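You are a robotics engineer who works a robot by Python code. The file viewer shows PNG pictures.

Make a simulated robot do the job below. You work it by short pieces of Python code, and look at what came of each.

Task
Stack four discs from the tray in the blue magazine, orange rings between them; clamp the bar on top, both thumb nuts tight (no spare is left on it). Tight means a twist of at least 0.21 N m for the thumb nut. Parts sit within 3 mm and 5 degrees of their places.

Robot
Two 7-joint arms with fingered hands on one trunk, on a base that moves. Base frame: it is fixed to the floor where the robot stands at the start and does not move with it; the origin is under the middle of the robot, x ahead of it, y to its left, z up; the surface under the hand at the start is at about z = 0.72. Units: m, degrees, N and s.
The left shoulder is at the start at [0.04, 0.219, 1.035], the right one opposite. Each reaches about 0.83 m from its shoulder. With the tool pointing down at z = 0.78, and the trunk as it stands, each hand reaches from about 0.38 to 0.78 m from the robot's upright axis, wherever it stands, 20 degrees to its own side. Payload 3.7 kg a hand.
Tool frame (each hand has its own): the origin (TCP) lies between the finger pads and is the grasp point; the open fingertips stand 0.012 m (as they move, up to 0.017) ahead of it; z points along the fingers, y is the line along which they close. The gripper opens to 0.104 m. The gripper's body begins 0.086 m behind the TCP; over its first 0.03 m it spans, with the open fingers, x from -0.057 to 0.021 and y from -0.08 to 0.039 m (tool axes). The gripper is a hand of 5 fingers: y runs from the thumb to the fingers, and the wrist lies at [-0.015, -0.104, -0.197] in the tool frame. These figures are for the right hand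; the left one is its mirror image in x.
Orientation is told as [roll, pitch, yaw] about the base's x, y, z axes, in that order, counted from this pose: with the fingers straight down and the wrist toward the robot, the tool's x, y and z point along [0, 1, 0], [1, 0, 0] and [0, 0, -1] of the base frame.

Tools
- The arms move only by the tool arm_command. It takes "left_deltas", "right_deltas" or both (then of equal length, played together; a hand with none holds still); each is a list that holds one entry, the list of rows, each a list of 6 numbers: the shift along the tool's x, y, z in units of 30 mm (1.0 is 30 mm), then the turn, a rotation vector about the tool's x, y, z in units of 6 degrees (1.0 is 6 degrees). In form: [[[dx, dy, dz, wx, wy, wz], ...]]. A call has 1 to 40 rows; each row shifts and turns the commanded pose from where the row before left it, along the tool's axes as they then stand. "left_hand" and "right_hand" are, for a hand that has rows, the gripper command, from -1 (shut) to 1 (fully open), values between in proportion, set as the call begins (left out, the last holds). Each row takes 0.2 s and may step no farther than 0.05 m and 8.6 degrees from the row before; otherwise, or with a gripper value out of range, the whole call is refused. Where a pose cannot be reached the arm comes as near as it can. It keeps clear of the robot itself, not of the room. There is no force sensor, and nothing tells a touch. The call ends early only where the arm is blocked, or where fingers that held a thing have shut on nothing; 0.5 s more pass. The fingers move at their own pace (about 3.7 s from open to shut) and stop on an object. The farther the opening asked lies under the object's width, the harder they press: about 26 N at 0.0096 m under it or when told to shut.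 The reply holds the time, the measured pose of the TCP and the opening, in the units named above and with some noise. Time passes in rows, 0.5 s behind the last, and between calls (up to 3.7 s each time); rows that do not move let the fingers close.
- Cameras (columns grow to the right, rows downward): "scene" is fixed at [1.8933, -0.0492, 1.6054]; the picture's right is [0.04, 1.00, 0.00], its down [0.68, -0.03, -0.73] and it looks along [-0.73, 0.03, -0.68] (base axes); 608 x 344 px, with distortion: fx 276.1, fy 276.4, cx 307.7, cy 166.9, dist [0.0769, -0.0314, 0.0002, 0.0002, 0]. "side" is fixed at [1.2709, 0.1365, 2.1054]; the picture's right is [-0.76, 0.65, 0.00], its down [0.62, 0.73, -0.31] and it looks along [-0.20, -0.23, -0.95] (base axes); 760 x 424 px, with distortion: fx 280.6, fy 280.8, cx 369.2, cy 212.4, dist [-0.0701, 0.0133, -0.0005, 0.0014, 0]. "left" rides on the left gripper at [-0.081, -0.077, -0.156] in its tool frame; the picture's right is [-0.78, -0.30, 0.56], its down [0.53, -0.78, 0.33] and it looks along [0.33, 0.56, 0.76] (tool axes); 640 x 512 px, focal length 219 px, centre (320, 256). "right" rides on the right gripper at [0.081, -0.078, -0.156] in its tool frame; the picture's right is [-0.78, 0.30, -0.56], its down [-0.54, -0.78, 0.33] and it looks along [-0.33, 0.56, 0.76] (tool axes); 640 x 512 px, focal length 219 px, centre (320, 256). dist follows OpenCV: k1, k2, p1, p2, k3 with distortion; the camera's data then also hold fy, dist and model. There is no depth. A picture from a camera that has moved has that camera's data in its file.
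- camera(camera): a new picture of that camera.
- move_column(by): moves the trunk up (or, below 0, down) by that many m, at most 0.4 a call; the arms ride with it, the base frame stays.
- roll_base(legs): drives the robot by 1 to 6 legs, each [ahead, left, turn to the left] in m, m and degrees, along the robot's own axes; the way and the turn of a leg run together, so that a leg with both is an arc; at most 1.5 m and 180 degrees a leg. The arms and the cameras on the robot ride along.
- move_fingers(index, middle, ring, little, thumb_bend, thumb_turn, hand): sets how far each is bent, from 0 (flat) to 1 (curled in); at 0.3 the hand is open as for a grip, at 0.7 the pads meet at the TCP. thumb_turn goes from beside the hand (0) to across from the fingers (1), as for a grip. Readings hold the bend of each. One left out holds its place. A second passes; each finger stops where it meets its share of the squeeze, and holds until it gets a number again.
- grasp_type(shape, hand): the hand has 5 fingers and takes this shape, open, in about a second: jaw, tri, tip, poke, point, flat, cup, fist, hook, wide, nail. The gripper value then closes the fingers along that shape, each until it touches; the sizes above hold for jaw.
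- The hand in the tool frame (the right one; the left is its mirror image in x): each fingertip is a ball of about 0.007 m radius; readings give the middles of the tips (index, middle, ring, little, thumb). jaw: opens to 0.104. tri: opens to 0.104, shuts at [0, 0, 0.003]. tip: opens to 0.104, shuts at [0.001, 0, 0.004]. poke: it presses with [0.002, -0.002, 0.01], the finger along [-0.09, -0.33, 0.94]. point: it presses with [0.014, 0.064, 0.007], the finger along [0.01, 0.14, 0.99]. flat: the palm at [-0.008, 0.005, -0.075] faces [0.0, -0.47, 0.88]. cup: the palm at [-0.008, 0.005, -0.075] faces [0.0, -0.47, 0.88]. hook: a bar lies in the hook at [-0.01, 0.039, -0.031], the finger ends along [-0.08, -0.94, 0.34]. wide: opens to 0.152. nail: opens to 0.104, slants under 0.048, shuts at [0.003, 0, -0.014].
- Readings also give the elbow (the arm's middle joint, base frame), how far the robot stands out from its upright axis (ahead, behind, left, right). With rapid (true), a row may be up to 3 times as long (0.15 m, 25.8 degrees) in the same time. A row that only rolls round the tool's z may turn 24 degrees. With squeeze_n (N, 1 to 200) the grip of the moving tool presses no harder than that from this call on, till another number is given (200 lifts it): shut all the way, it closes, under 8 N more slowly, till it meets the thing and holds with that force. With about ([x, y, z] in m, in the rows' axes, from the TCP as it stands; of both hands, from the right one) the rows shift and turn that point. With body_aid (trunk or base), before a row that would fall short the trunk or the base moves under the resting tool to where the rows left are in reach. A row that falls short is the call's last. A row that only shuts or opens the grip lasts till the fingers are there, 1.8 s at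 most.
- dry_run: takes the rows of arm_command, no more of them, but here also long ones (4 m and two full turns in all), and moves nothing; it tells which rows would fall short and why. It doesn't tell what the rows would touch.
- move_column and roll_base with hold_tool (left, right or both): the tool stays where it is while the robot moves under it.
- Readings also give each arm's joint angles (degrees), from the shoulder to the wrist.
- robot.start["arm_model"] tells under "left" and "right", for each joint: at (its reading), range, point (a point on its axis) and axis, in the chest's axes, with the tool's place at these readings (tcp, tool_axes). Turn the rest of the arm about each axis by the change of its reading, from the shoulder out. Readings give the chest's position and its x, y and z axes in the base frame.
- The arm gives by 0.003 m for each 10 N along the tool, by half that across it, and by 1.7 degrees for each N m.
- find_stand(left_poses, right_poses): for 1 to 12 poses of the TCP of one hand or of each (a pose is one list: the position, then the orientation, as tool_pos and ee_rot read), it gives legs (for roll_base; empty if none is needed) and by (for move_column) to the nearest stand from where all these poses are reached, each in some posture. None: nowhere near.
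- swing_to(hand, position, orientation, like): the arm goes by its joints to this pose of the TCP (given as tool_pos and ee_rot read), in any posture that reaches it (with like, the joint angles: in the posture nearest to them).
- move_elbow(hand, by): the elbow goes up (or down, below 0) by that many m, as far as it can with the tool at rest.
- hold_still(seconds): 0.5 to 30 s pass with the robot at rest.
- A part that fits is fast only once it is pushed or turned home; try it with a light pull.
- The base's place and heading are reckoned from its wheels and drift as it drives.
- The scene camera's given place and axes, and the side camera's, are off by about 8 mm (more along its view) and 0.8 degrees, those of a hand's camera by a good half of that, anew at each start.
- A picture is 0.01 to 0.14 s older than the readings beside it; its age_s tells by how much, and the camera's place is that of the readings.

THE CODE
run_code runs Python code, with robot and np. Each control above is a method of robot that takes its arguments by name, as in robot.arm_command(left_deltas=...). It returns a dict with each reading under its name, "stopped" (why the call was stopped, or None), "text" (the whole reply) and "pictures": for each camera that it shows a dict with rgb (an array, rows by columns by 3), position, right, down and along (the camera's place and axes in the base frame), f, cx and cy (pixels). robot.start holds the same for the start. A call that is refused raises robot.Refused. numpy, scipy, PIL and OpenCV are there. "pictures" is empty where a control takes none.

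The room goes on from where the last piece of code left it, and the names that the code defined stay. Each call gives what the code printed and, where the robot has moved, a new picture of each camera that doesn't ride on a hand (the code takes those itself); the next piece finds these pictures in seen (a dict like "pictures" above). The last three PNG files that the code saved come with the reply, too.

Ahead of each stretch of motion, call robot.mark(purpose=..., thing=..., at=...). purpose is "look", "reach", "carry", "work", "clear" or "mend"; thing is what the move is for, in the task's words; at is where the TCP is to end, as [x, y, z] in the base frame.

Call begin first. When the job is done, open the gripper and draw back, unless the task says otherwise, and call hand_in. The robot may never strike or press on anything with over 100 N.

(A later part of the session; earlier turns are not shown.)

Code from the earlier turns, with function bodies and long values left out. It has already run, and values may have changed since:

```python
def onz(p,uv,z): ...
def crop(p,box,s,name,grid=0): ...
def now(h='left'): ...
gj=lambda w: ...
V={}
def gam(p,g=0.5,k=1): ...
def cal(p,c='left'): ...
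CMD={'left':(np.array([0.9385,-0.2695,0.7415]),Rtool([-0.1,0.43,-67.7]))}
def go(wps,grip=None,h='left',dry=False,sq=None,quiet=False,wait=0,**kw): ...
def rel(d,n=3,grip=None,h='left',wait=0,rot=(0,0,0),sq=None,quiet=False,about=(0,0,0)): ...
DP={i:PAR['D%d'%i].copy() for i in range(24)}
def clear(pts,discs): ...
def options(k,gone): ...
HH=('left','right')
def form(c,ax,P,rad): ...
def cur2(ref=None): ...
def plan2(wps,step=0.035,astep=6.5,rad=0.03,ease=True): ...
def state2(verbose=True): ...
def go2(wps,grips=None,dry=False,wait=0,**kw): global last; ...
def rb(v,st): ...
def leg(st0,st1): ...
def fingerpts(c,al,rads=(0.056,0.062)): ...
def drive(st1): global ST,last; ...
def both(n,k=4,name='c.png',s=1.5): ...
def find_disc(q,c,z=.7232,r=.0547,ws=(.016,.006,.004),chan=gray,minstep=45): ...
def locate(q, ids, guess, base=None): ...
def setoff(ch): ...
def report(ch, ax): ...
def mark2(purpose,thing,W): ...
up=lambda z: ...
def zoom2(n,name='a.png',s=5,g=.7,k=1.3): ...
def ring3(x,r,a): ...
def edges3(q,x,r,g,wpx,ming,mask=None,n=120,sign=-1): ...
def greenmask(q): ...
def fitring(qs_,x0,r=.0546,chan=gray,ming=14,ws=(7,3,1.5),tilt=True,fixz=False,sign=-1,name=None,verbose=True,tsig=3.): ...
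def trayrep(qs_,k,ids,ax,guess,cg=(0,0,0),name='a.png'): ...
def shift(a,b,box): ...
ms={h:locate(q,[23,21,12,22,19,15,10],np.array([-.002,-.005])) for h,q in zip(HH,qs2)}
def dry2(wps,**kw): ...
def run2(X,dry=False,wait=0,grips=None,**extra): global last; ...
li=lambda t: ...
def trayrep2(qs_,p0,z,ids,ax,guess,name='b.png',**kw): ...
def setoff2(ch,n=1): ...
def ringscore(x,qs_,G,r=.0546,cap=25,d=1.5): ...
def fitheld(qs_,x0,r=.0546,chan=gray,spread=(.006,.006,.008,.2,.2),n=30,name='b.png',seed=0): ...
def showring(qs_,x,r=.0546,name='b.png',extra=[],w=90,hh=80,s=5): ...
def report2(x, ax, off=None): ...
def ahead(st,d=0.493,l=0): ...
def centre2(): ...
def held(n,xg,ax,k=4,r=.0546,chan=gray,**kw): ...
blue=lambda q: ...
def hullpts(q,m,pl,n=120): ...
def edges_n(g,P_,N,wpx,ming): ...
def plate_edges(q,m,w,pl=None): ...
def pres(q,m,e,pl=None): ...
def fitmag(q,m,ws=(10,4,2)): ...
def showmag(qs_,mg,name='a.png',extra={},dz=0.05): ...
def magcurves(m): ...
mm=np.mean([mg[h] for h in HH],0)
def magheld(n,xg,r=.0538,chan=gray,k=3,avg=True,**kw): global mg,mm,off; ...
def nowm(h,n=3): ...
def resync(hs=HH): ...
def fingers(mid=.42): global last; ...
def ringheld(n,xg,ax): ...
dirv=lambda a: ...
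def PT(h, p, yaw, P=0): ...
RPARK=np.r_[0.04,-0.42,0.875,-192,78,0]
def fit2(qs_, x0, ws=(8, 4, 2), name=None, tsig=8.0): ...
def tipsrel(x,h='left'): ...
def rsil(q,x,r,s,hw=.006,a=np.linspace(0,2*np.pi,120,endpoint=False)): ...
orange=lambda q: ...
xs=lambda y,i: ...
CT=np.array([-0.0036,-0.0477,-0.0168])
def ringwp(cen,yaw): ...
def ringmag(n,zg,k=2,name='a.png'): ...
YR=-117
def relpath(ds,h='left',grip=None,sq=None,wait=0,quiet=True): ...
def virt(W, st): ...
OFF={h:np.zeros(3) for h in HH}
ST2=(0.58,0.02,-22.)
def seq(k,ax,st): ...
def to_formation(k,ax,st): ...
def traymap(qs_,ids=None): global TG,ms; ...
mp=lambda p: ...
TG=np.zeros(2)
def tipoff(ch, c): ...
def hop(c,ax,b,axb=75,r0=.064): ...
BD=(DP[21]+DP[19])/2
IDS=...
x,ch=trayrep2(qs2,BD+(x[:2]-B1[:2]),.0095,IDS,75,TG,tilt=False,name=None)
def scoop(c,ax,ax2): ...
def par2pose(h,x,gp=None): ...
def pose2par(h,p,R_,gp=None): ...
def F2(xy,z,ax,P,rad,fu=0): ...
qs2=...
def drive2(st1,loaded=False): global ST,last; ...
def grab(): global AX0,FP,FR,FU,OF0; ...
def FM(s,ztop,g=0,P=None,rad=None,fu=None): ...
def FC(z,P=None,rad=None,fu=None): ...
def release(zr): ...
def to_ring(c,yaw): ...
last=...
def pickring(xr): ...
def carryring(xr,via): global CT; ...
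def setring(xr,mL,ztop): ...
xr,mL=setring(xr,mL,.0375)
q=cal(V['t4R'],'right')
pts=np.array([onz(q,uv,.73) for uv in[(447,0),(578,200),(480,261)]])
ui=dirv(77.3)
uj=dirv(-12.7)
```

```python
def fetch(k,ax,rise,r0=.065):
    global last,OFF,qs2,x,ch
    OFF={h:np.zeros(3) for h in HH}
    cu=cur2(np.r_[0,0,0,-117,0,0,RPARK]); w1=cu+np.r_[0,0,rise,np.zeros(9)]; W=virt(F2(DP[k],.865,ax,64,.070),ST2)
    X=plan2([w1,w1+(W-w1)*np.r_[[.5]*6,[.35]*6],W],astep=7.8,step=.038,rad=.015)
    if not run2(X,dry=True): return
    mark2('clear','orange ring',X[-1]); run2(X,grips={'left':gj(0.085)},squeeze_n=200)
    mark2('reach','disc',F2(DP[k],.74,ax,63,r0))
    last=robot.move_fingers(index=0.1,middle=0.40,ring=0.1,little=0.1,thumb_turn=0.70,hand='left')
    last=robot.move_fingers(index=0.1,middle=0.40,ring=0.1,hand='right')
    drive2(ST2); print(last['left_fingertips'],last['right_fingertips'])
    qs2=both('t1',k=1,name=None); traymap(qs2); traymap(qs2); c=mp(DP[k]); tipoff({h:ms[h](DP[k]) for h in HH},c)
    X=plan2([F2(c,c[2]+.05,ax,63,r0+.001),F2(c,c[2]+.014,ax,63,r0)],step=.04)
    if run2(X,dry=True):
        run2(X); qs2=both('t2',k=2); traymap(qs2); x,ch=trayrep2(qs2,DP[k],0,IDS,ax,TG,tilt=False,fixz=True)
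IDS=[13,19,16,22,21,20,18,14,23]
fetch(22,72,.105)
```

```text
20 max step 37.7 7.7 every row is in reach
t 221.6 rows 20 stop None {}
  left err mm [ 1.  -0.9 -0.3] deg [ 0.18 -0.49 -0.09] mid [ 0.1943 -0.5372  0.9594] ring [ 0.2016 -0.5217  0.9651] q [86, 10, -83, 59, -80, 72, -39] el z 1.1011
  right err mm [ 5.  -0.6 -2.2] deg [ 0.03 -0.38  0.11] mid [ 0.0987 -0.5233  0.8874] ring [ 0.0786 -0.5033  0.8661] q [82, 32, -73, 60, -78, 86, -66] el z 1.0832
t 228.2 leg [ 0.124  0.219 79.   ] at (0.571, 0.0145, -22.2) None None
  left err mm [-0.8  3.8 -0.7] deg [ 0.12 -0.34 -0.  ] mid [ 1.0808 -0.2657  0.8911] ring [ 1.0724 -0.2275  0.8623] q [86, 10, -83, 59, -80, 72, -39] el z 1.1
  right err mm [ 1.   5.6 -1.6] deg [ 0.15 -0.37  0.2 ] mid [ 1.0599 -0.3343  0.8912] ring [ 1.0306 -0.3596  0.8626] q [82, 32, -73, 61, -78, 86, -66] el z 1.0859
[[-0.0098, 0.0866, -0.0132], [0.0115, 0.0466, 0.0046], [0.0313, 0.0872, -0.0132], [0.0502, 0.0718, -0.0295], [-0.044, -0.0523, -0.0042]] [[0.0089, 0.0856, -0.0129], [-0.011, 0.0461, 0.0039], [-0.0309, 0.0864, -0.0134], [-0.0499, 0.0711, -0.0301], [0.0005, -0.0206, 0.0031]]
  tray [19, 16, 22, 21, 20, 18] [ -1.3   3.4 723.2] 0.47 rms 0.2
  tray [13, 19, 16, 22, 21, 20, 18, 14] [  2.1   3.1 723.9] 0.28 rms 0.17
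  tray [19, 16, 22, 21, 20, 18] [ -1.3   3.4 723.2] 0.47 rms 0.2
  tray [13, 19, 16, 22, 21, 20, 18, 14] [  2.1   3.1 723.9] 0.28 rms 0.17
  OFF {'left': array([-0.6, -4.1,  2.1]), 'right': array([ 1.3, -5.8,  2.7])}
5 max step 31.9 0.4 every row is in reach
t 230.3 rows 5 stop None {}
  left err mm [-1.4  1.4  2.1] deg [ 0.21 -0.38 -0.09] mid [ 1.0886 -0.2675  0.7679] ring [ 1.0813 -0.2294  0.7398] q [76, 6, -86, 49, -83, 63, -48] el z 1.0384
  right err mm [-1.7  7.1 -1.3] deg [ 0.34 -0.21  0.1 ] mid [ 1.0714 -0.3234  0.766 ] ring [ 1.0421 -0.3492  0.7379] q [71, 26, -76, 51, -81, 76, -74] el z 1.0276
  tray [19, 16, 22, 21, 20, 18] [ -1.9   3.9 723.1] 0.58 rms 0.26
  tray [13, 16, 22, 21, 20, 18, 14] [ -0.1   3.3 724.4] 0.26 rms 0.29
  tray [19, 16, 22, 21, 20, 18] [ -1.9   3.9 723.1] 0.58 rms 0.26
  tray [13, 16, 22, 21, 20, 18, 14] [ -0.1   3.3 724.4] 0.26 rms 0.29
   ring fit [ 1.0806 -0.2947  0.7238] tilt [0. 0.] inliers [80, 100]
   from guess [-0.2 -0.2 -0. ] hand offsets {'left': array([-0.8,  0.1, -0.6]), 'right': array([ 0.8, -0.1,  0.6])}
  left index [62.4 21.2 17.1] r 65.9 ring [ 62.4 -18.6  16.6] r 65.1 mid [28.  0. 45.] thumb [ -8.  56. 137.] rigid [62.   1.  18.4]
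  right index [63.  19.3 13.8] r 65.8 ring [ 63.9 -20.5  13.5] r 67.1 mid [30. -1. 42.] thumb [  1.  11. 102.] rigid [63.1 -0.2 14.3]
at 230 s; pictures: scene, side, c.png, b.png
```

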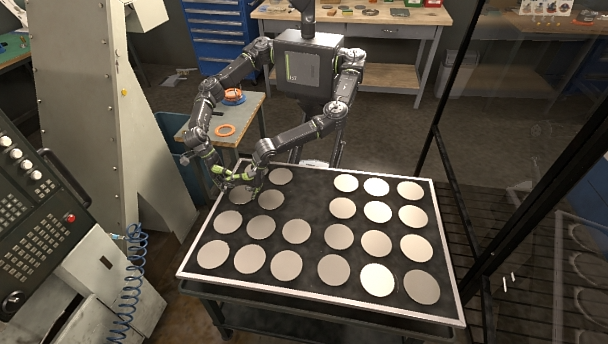

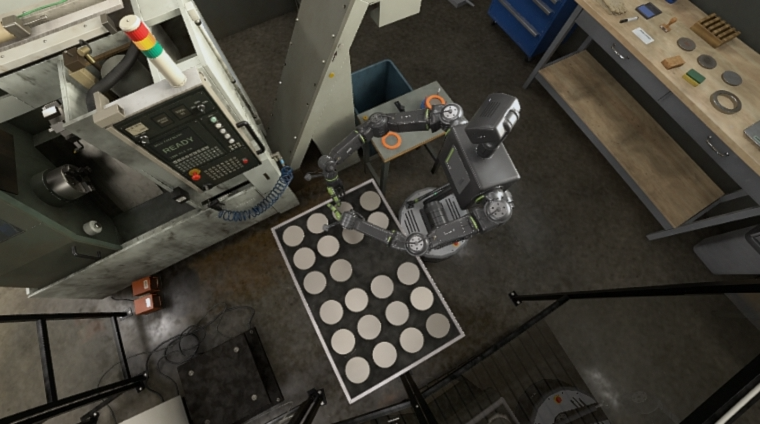

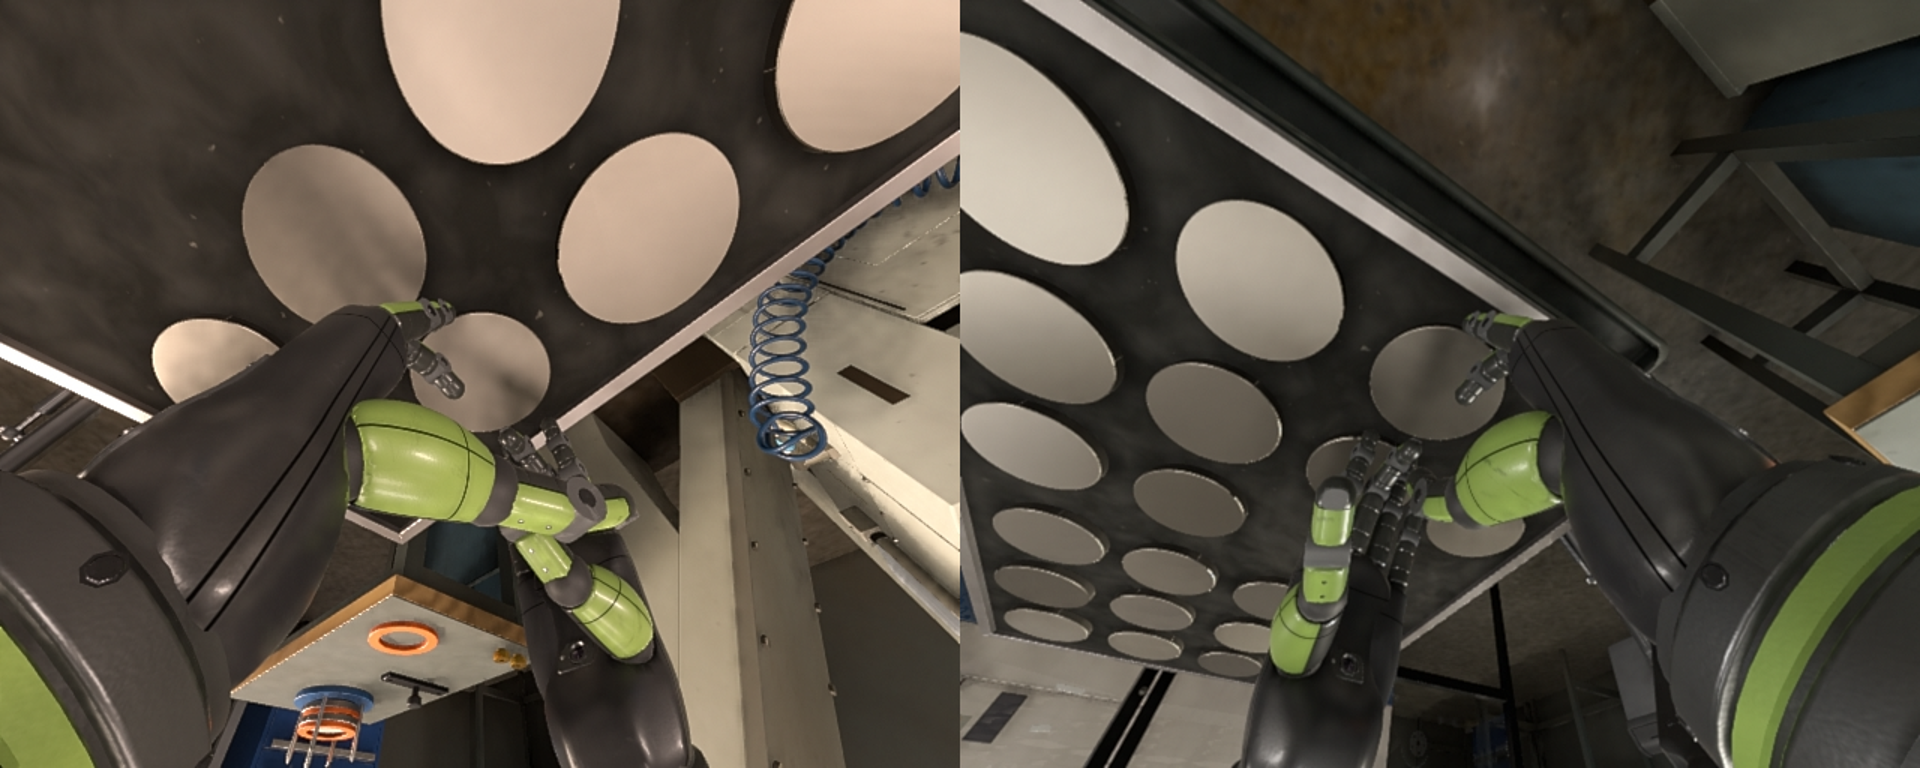

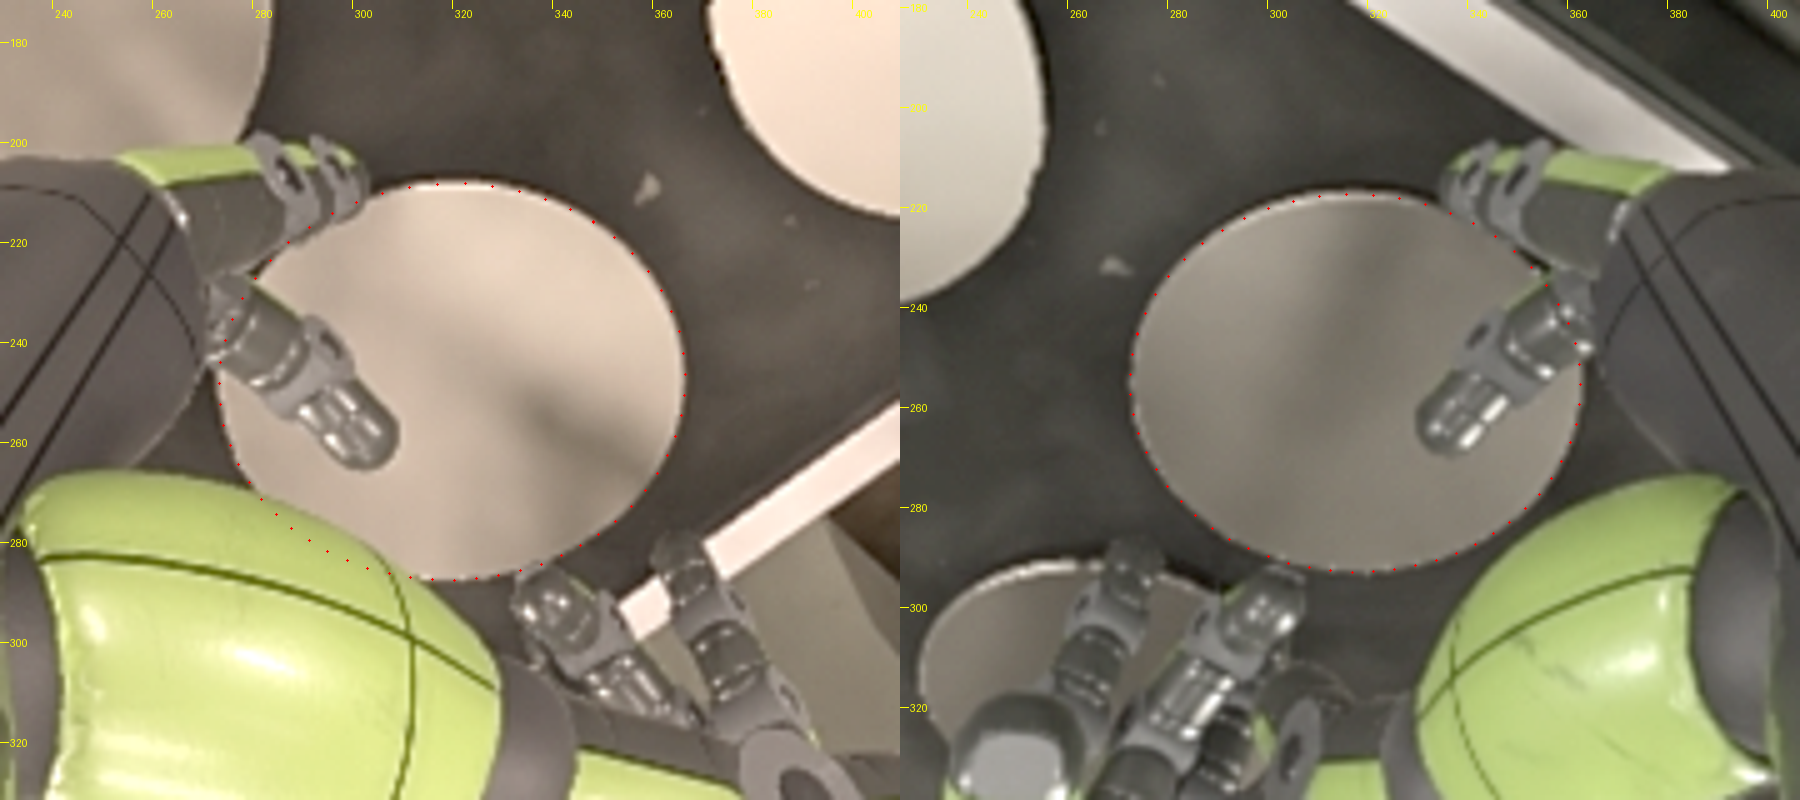

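```python
c=x[:3].copy(); tipoff(ch,c); B1=mp(BD)
X=hop(c,72,B1)
if run2(X,dry=True):
    mark2('carry','disc',X[-1]); run2(X)
    qs2=both('t3',k=2); IDS=[13,19,16,8,10,23,20,11,14]; traymap(qs2)
    x,ch=trayrep2(qs2,BD,.0095,IDS,75,TG,tilt=False,ws=(12,4,1.5)); print(last['left_bend'],last['right_bend'])
```

```text
OFF {'left': array([ 0.5, -1.3, -1. ]), 'right': array([ 2.9, -7.6,  2.8])}
19 max step 47.3 7.0 every row is in reach
t 235.1 rows 19 stop None {}
  left err mm [-0.   2.6  0.3] deg [ 0.54 -0.23 -0.12] mid [ 1.053  -0.111   0.7611] ring [ 1.0452 -0.0766  0.7277] q [64, 41, -79, 91, -89, 56, -40] el z 1.0113
  right err mm [-1.7  7.8 -1.6] deg [ 0.19 -0.31  0.36] mid [ 1.033 -0.191  0.764] ring [ 1.0051 -0.2094  0.7335] q [65, 28, -75, 76, -84, 67, -58] el z 0.9975
  tray [19, 16, 20] [ -0.8   3.2 724.9] 0.54 rms 0.33
  tray [13, 19, 16, 8, 10, 23, 20, 11] [ -0.6   3.7 724.1] 0.35 rms 0.41
  tray [19, 16, 20] [ -0.8   3.2 724.9] 0.54 rms 0.32
  tray [13, 19, 16, 8, 10, 23, 20, 11] [ -0.7   3.6 724.4] 0.35 rms 0.36
   ring fit [ 1.0442 -0.1527  0.745 ] tilt [-0.  0.] inliers [5, 8]
   from guess [ 0.4 -0.8 20.3] hand offsets {'left': array([-0.5, -0.4,  0.3]), 'right': array([ 0.5,  0.4, -0.3])}
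  left index [ 81.3  22.2 -19.6] r 84.2 ring [ 74.4 -18.4 -17.6] r 76.6 mid [43. -2. 16.] thumb [ 19.  54. 112.] rigid [ 73.   -1.  -14.6]
  right index [ 72.6  22.3 -14.8] r 75.9 ring [ 65.4 -23.5 -11.3] r 69.5 mid [40. -1. 19.] thumb [19.  9. 83.] rigid [ 69.8  -1.  -11.8]
[0.02, 0.4, 0.08, 0.1, 0.33, 0.76] [0.07, 0.4, 0.13, 0.1, 0.43, 1.0]
at 235 s; pictures: scene, side, c.png, b.png
```

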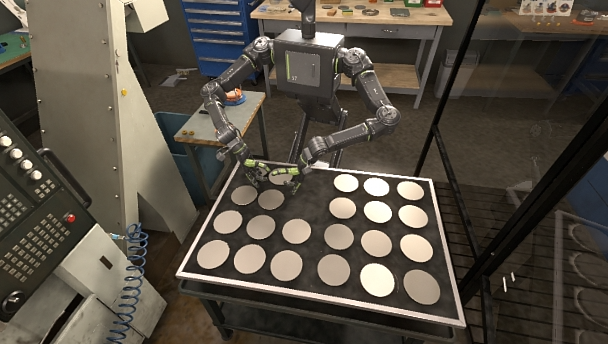

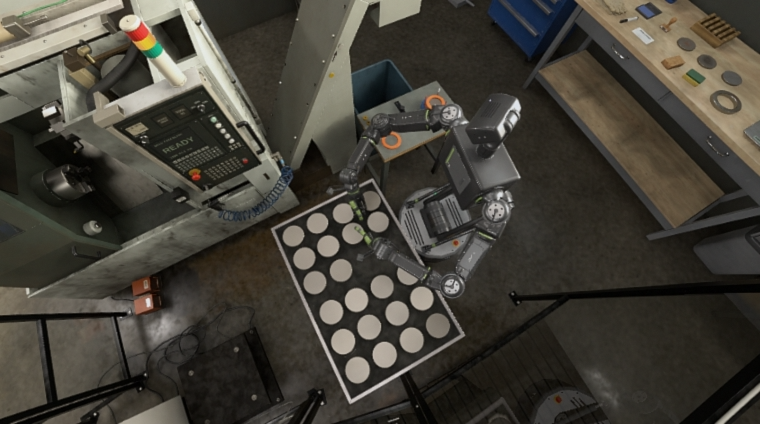

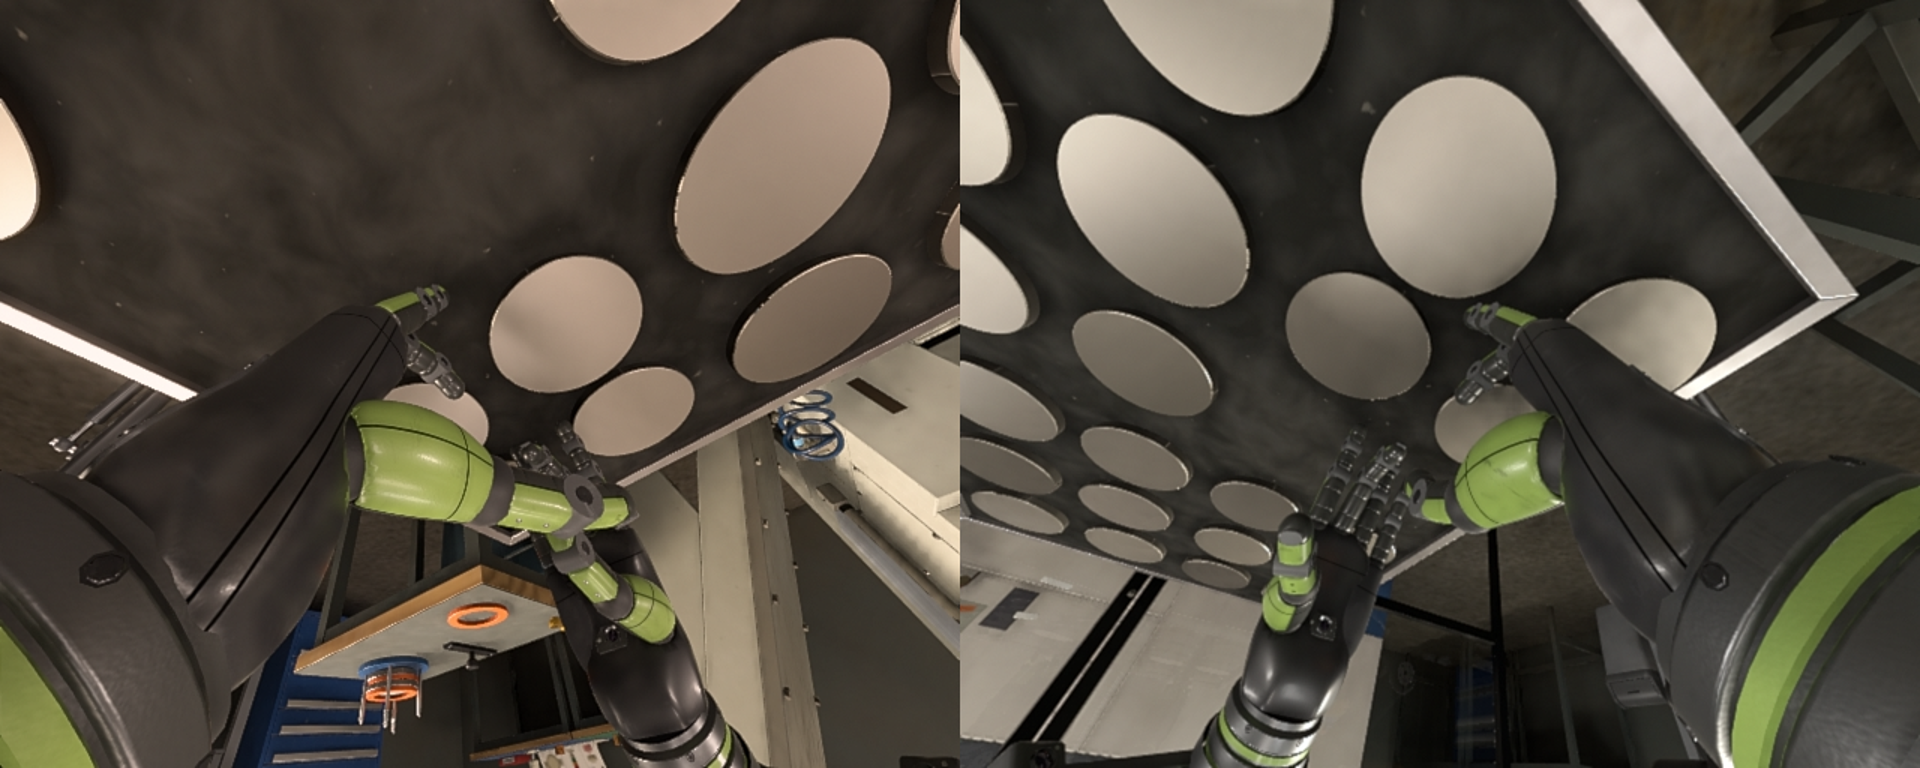

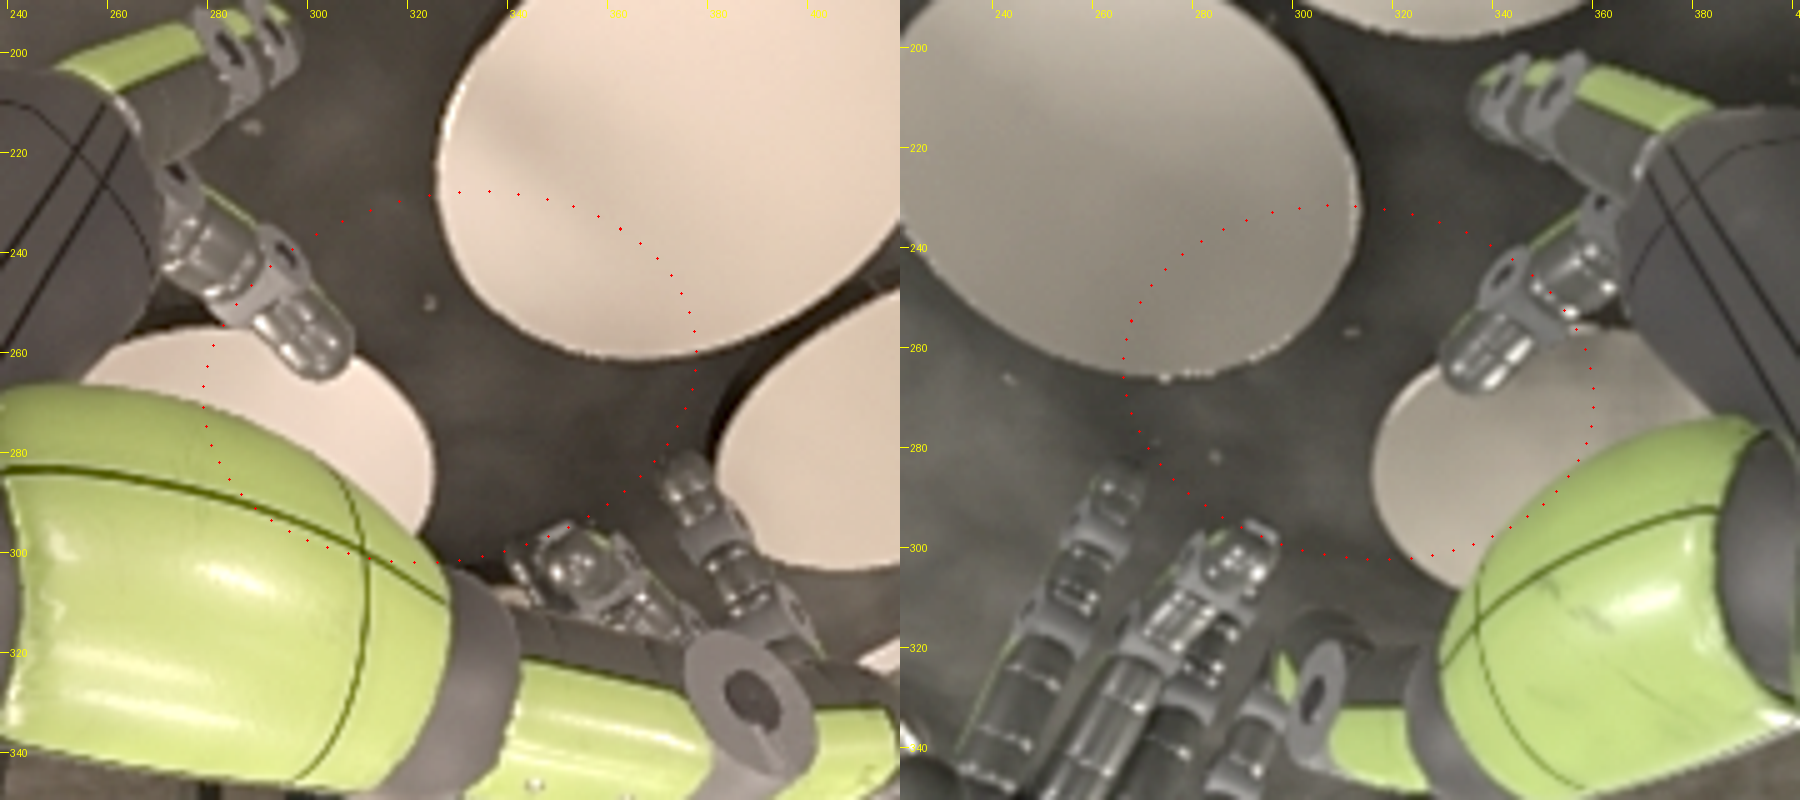

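```python
def remap(k,guess=(0,0)):
    ch={h:ms[h](DP[k]) for h in HH}; mean=np.mean([ch[h] for h in HH],0); q2=[dict(q,position=q['position']-(ch[h]-mean)) for h,q in zip(HH,qs2)]
    x=fitring(q2,mean+np.r_[guess,0],tilt=False,fixz=True,ws=(9,4,1.5)); DP[k]=DP[k]+x[:2]-mean[:2]; print(k,DP[k],((x[:2]-mean[:2])*1e3).round(1))
IDS=[13,16,8,10,23,20,11,14]; traymap(qs2)
remap(22,(.002,.008)); remap(19); remap(21); remap(23)
for a_,b_ in((22,19),(23,21),(21,19)): d=DP[b_]-DP[a_]; print(a_,b_,np.linalg.norm(d).round(4),np.degrees(np.arctan2(d[1],d[0])).round(1))
print(last['left_fingertips'],last['right_fingertips'])
```

```text
tray [16, 20] [ -0.2   3.  724.6] 0.81 rms 0.2
  tray [13, 16, 8, 10, 23, 20, 11] [ -0.7   3.7 724.3] 0.37 rms 0.36
   ring fit [ 1.0847 -0.2839  0.7245] tilt [-0.  0.] inliers [110, 75]
22 [ 1.0843 -0.2857] [ 3.1 11.7]
   ring fit [ 1.1119 -0.1687  0.7245] tilt [0. 0.] inliers [108, 114]
19 [ 1.1128 -0.1708] [-0.3  1.1]
   ring fit [ 0.9746 -0.1345  0.7245] tilt [-0.  0.] inliers [34, 31]
21 [ 0.9759 -0.1353] [-0.7  1.1]
   ring fit [ 0.9337 -0.2508  0.7245] tilt [-0.  0.] inliers [8, 66]
23 [ 0.9337 -0.2511] [-0.3 -0.1]
22 19 0.1183 76.1
23 21 0.1232 70.0
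21 19 0.1415 -14.5
[[-0.0128, 0.0927, -0.0195], [0.0115, 0.0466, 0.0046], [0.0278, 0.0886, -0.0138], [0.0502, 0.0718, -0.0295], [-0.044, -0.0523, -0.0042]] [[0.0127, 0.0889, -0.0149], [-0.011, 0.0461, 0.0039], [-0.0331, 0.0834, -0.0091], [-0.0499, 0.0711, -0.0301], [-0.0008, -0.0212, 0.0028]]
at 235 s; pictures: none, as the robot has not moved
```

```python
c=mp(DP[23]); AX=71
mark2('mend','disc',F2(c,.74,AX,63,.062)); fingers(.40)
cc=centre2(); X=plan2([F2(cc+(c-cc)*.3,c[2]+.018,74,68,.066),F2(c,c[2]+.018,AX,63,.0615),F2(c,c[2]+.012,AX,63,.0615)],step=.04,rad=.02)
if run2(X,dry=True):
    run2(X); IDS=[19,16,22,21,20,23,13]; qs2=both('t2',k=2); traymap(qs2); x,ch=trayrep2(qs2,DP[23],0,IDS,AX,TG,tilt=False,fixz=True)
```

```text
left [[-0.0097, 0.0854, -0.0132], [0.0115, 0.0466, 0.0046], [0.031, 0.0858, -0.0142], [0.0502, 0.0718, -0.0295], [-0.0429, -0.0523, -0.0041]] [0.09, 0.4, 0.1, 0.1, 0.33, 0.75]
  right [[0.0102, 0.0863, -0.0131], [-0.011, 0.0461, 0.0039], [-0.0317, 0.0859, -0.0132], [-0.0499, 0.0711, -0.0301], [0.0002, -0.021, 0.0033]] [0.09, 0.4, 0.1, 0.1, 0.43, 1.0]
5 max step 42.5 2.2 every row is in reach
t 238.8 rows 5 stop None {}
  left err mm [-2.4  5.   2.3] deg [ 0.22 -0.41 -0.04] mid [ 0.9397 -0.2207  0.764 ] ring [ 0.9323 -0.1819  0.7374] q [68, 20, -86, 95, -105, 62, -13] el z 1.0066
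  right err mm [-1.9  6.8 -4.2] deg [ 0.05 -0.34  0.46] mid [ 0.9246 -0.2782  0.7623] ring [ 0.894  -0.3029  0.7348] q [63, 51, -78, 100, -88, 67, -50] el z 1.0229
  tray [19, 22, 21, 20, 23] [ -1.4   3.3 723.7] 0.53 rms 0.43
  tray [19, 16, 22, 20, 23, 13] [ -0.1   2.6 723.6] 0.38 rms 0.21
  tray [19, 22, 21, 20, 23] [ -1.4   3.3 723.7] 0.53 rms 0.43
  tray [19, 16, 22, 20, 23, 13] [ -0.1   2.6 723.6] 0.38 rms 0.21
   ring fit [ 0.9325 -0.2491  0.7236] tilt [0. 0.] inliers [84, 103]
   from guess [-0.7  0.3  0. ] hand offsets {'left': array([-0.7,  0.4,  0. ]), 'right': array([ 0.7, -0.4, -0. ])}
  left index [62.5 19.5 13.7] r 65.5 ring [ 63.3 -21.3  13.7] r 66.8 mid [29. -2. 40.] thumb [ -7.  53. 133.] rigid [62.6 -0.6 13.9]
  right index [63.2 22.2 10.4] r 67.0 ring [ 63.2 -19.6  11.2] r 66.2 mid [30.  1. 39.] thumb [ 0. 12. 99.] rigid [62.9  1.5 11.5]
at 239 s; pictures: scene, side, c.png, b.png
```

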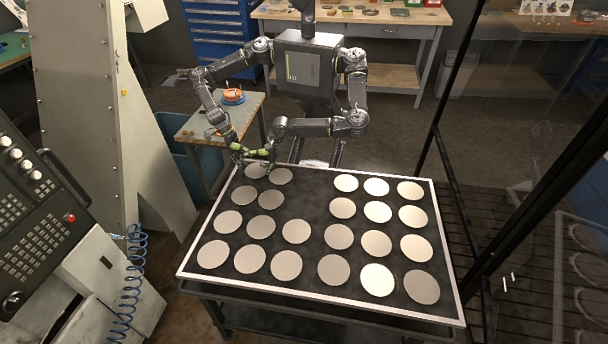

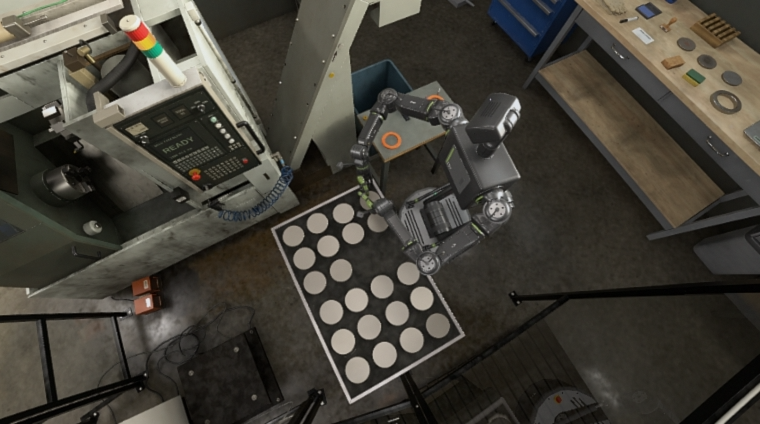

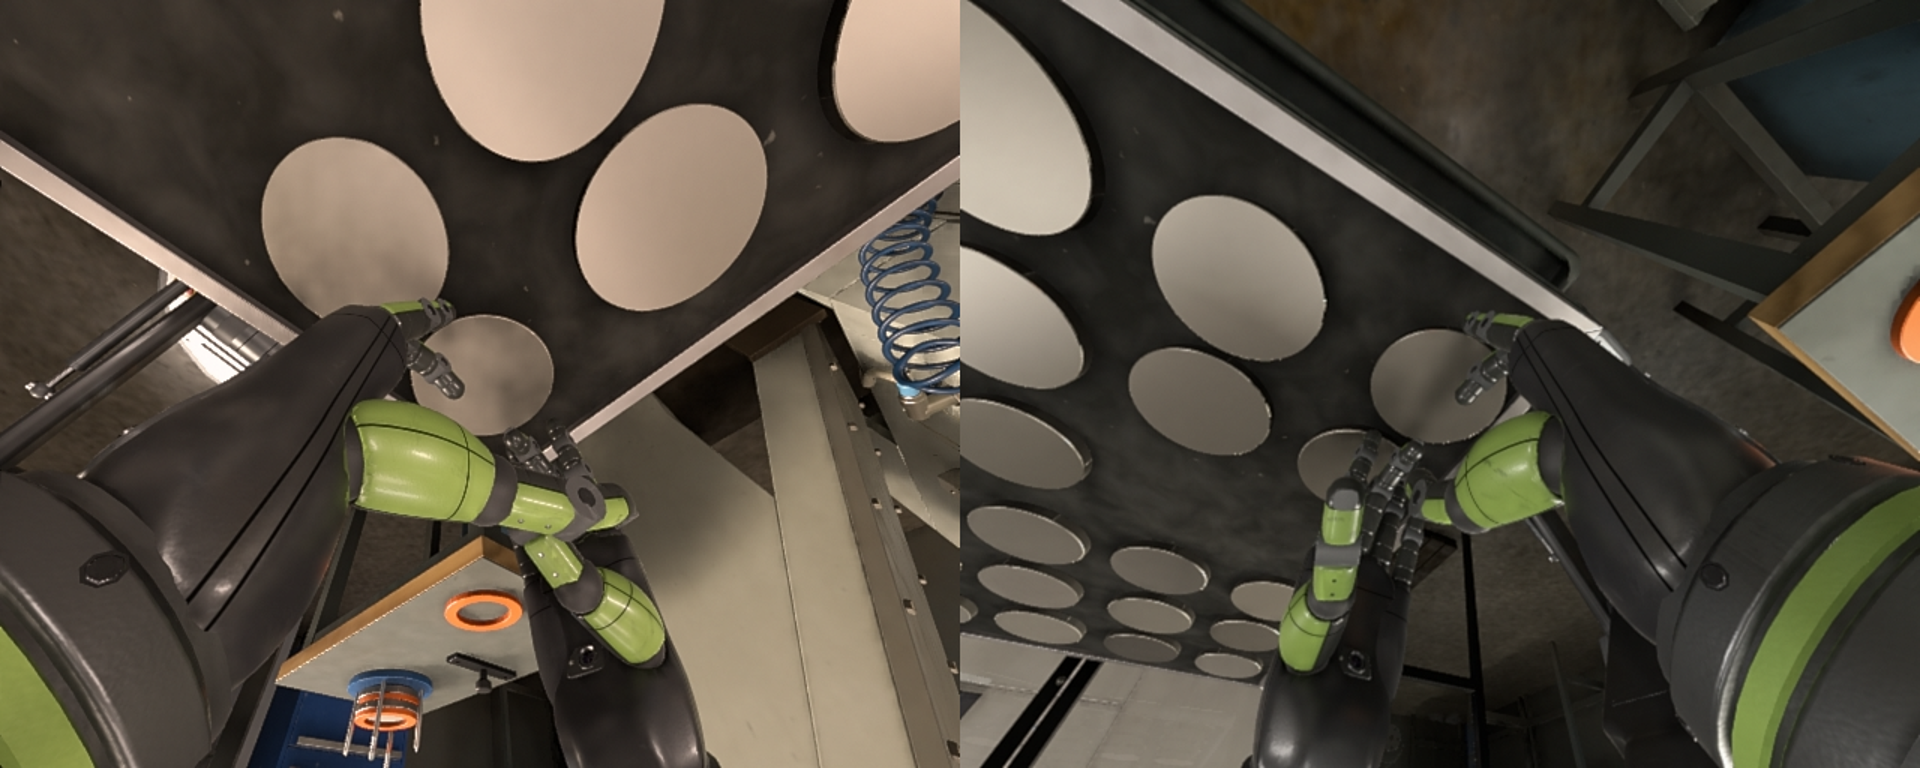

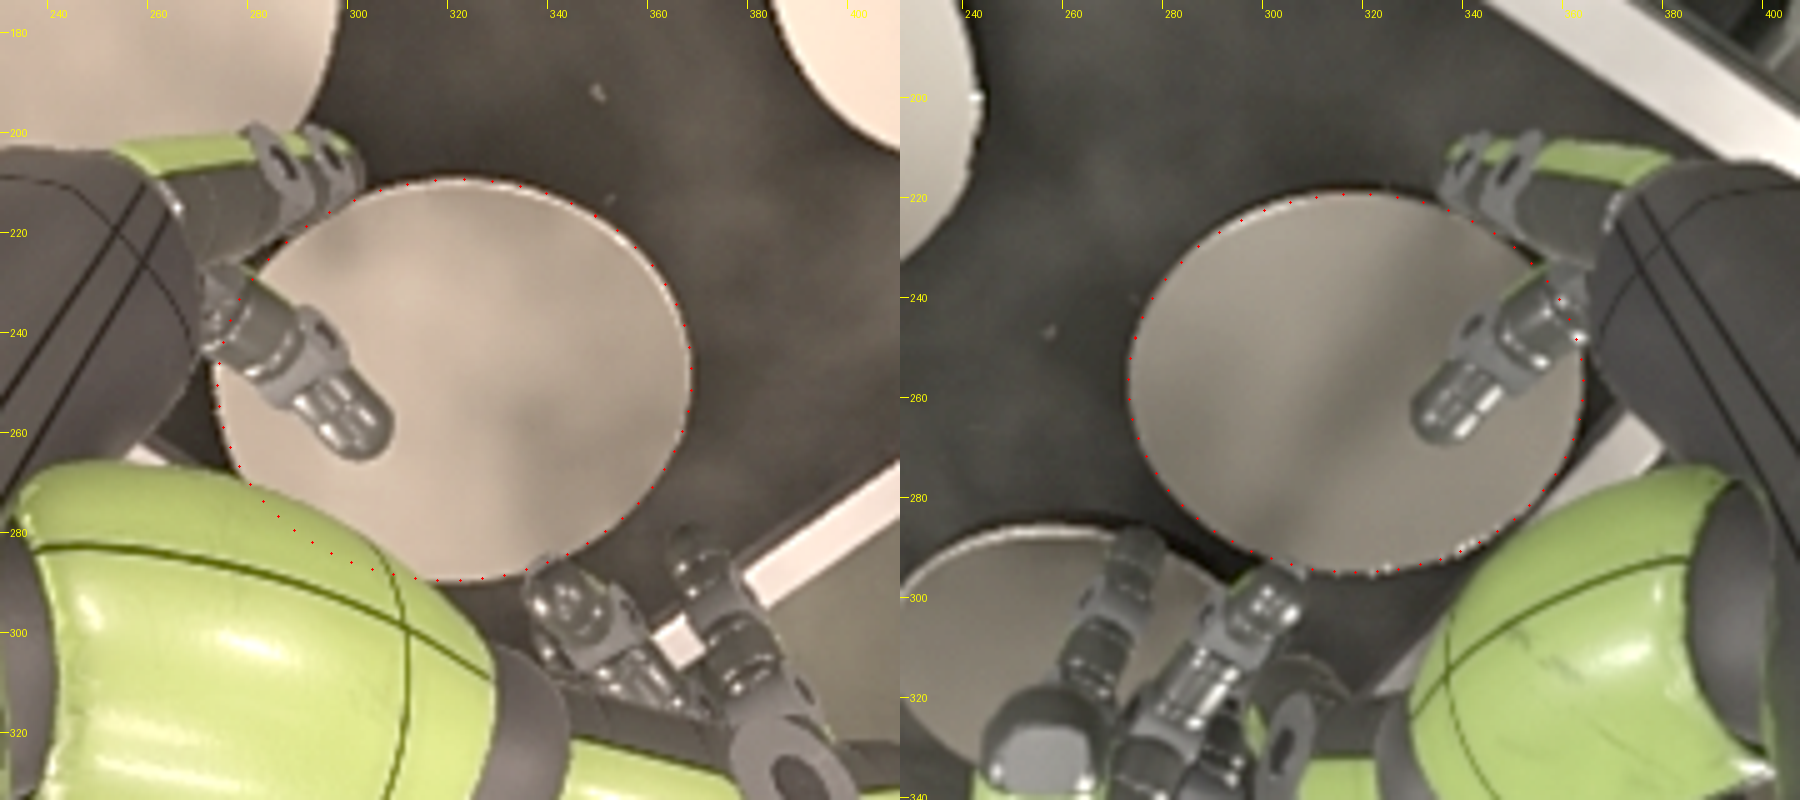

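```python
import inspect
print(x, ch if not isinstance(ch,dict) else ch.keys())
print(BD, mp(BD), OFF)
```

```text
[ 0.9325 -0.2491  0.7236  0.      0.    ] dict_keys(['left', 'right'])
[ 1.0448 -0.1541] [ 1.0435 -0.1516  0.7236] {'left': array([ 0.0005, -0.0013, -0.001 ]), 'right': array([ 0.0029, -0.0076,  0.0028])}
at 239 s; pictures: none, as the robot has not moved
```

```python
print({k:v for k,v in DP.items()} if isinstance(DP,dict) else DP)
qs2=both('t3',k=2)
```

```text
{0: array([1.4913, 0.3308]), 1: array([1.3563, 0.359 ]), 2: array([1.4667, 0.1965]), 3: array([1.2203, 0.3911]), 4: array([1.3347, 0.2234]), 5: array([1.0852, 0.4225]), 6: array([1.1938, 0.2603]), 7: array([1.4293, 0.0594]), 8: array([1.3032, 0.0916]), 9: array([1.0594, 0.2844]), 10: array([1.1701, 0.1224]), 11: array([ 1.4085, -0.099 ]), 12: array([1.0313, 0.1559]), 13: array([ 1.2739, -0.0649]), 14: array([ 1.379 , -0.2264]), 15: array([ 1.1411, -0.0387]), 16: array([ 1.2498, -0.2007]), 17: array([ 0.9969, -0.0102]), 18: array([ 1.3557, -0.3556]), 19: array([ 1.1128, -0.1708]), 20: array([ 1.2204, -0.3307]), 21: array([ 0.9759, -0.1353]), 22: array([ 1.0843, -0.2857]), 23: array([ 0.9337, -0.2511])}
at 239 s; pictures: c.png
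```

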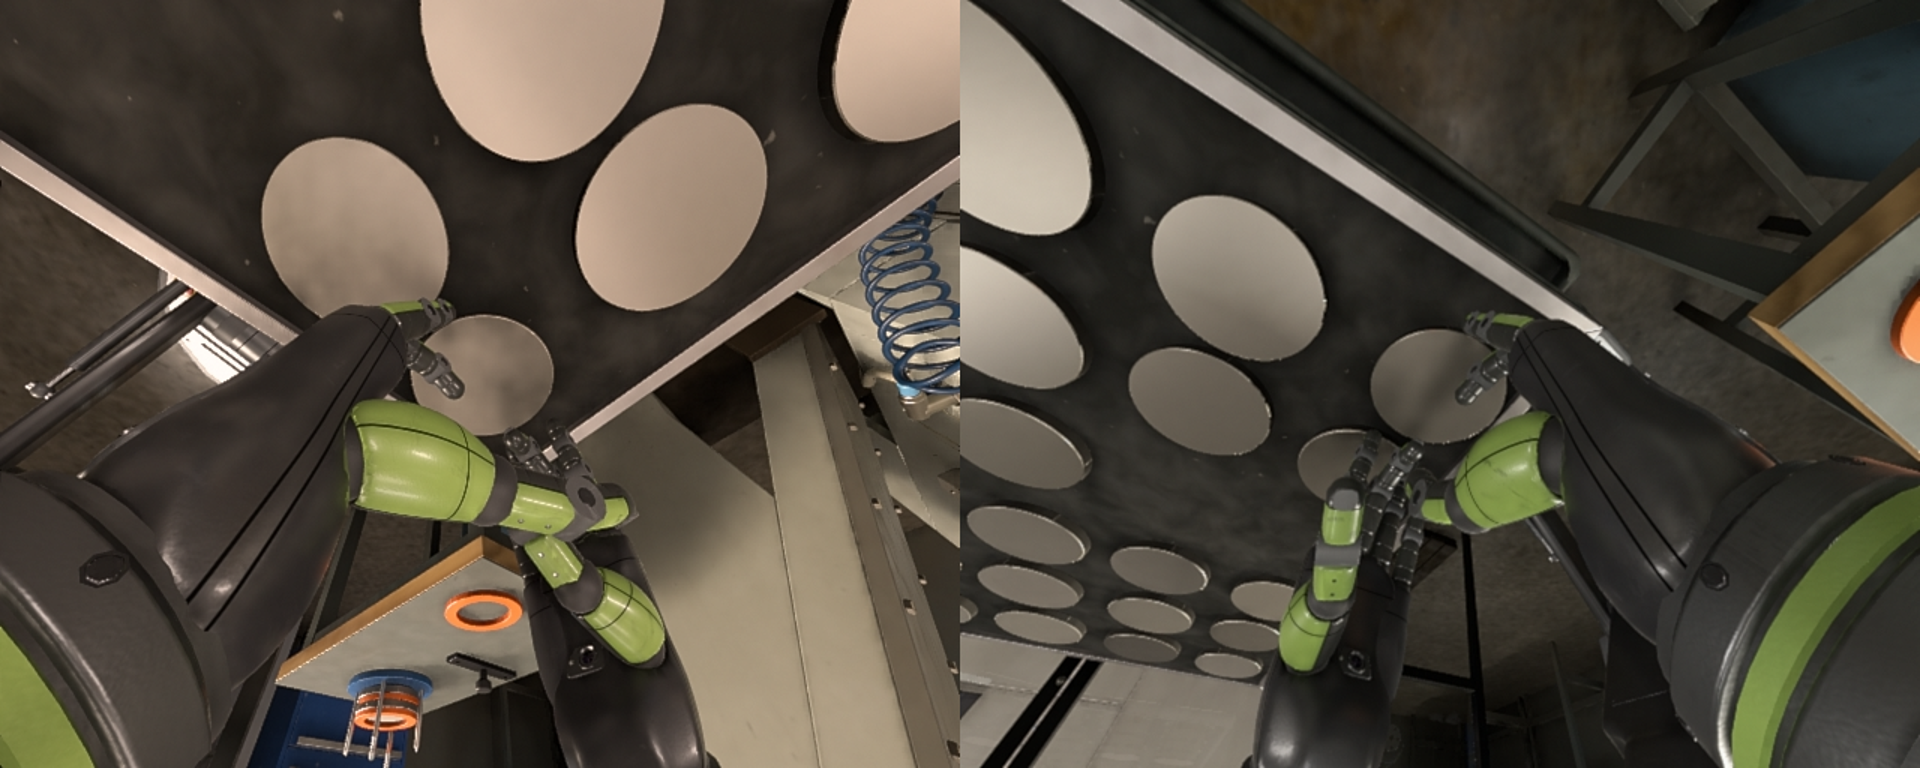

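```python
c=x[:3].copy(); tipoff(ch,c); ax=71; u=dirv(ax); f_=np.array([u[1],-u[0],0]); zt=c[2]
def sq_rows(c,ax,sh_,r0=.0615):
    zt=c[2]; s=lambda t:c+sh_*t
    return [F2(c,zt+.004,ax,63,r0),F2(c,zt-.003,ax,63,min(r0,.061)),F2(s(.15),zt-.0050,ax,63,.056),F2(s(.5),zt-.0045,ax,65,.046),F2(s(.85),zt-.003,ax,69,.037),F2(s(1),zt-.0015,ax,73,.030)]
sh3=-.008*u+.005*f_
X=sq_rows(c,ax,sh3)
if run2(X,dry=True):
    mark2('reach','disc',X[-1]); run2(X); c2=c+sh3
    qs2=both('t4',k=1); x,ch=trayrep2(qs2,DP[23]+sh3[:2],0,[19,16,22,21,20,13],ax,TG,tilt=False,fixz=True); print(last['left_bend'],last['right_bend'])
```

```text
OFF {'left': array([ 2.1, -4.7, -1.9]), 'right': array([ 3.4, -7.2,  4.9])}
6 max step 10.7 4.0 every row is in reach
t 240.5 rows 6 stop None {}
  left err mm [ 3.7 15.6  4.5] deg [-5.37  0.12 -0.86] mid [ 0.9405 -0.2415  0.7577] ring [ 0.9315 -0.192   0.7224] q [66, 18, -85, 90, -103, 58, -19] el z 0.9935
  right err mm [-5.2  0.2 -2.1] deg [-2.88 -0.79  0.67] mid [ 0.9304 -0.2693  0.7582] ring [ 0.8979 -0.2987  0.7229] q [59, 51, -75, 96, -82, 63, -58] el z 1.011
  tray [19, 22, 21] [ -2.1   1.8 724. ] 0.52 rms 0.39
  tray [19, 16, 22, 20, 13] [  0.1   1.9 724.6] 0.6 rms 0.24
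   ring fit [ 0.9324 -0.2515  0.7243] tilt [0. 0.] inliers [63, 74]
   from guess [-3.   8.8 -0. ] hand offsets {'left': array([-1.1,  0.7, -0.3]), 'right': array([ 1.1, -0.7,  0.3])}
  left index [52.1 27.  -0.1] r 58.7 ring [ 55.7 -18.9  -1.6] r 58.8 mid [12.  6. 34.] thumb [-18.  62. 128.] rigid [43.2  6.2  4.7]
  right index [55.7 24.7 -2.9] r 60.9 ring [ 55.6 -18.5  -1.8] r 58.6 mid [17.  3. 34.] thumb [-5. 15. 95.] rigid [46.6  2.9  2.5]
[0.02, 0.4, 0.01, 0.1, 0.33, 0.77] [0.02, 0.4, 0.04, 0.1, 0.4, 1.0]
at 240 s; pictures: scene, side, c.png, b.png
```

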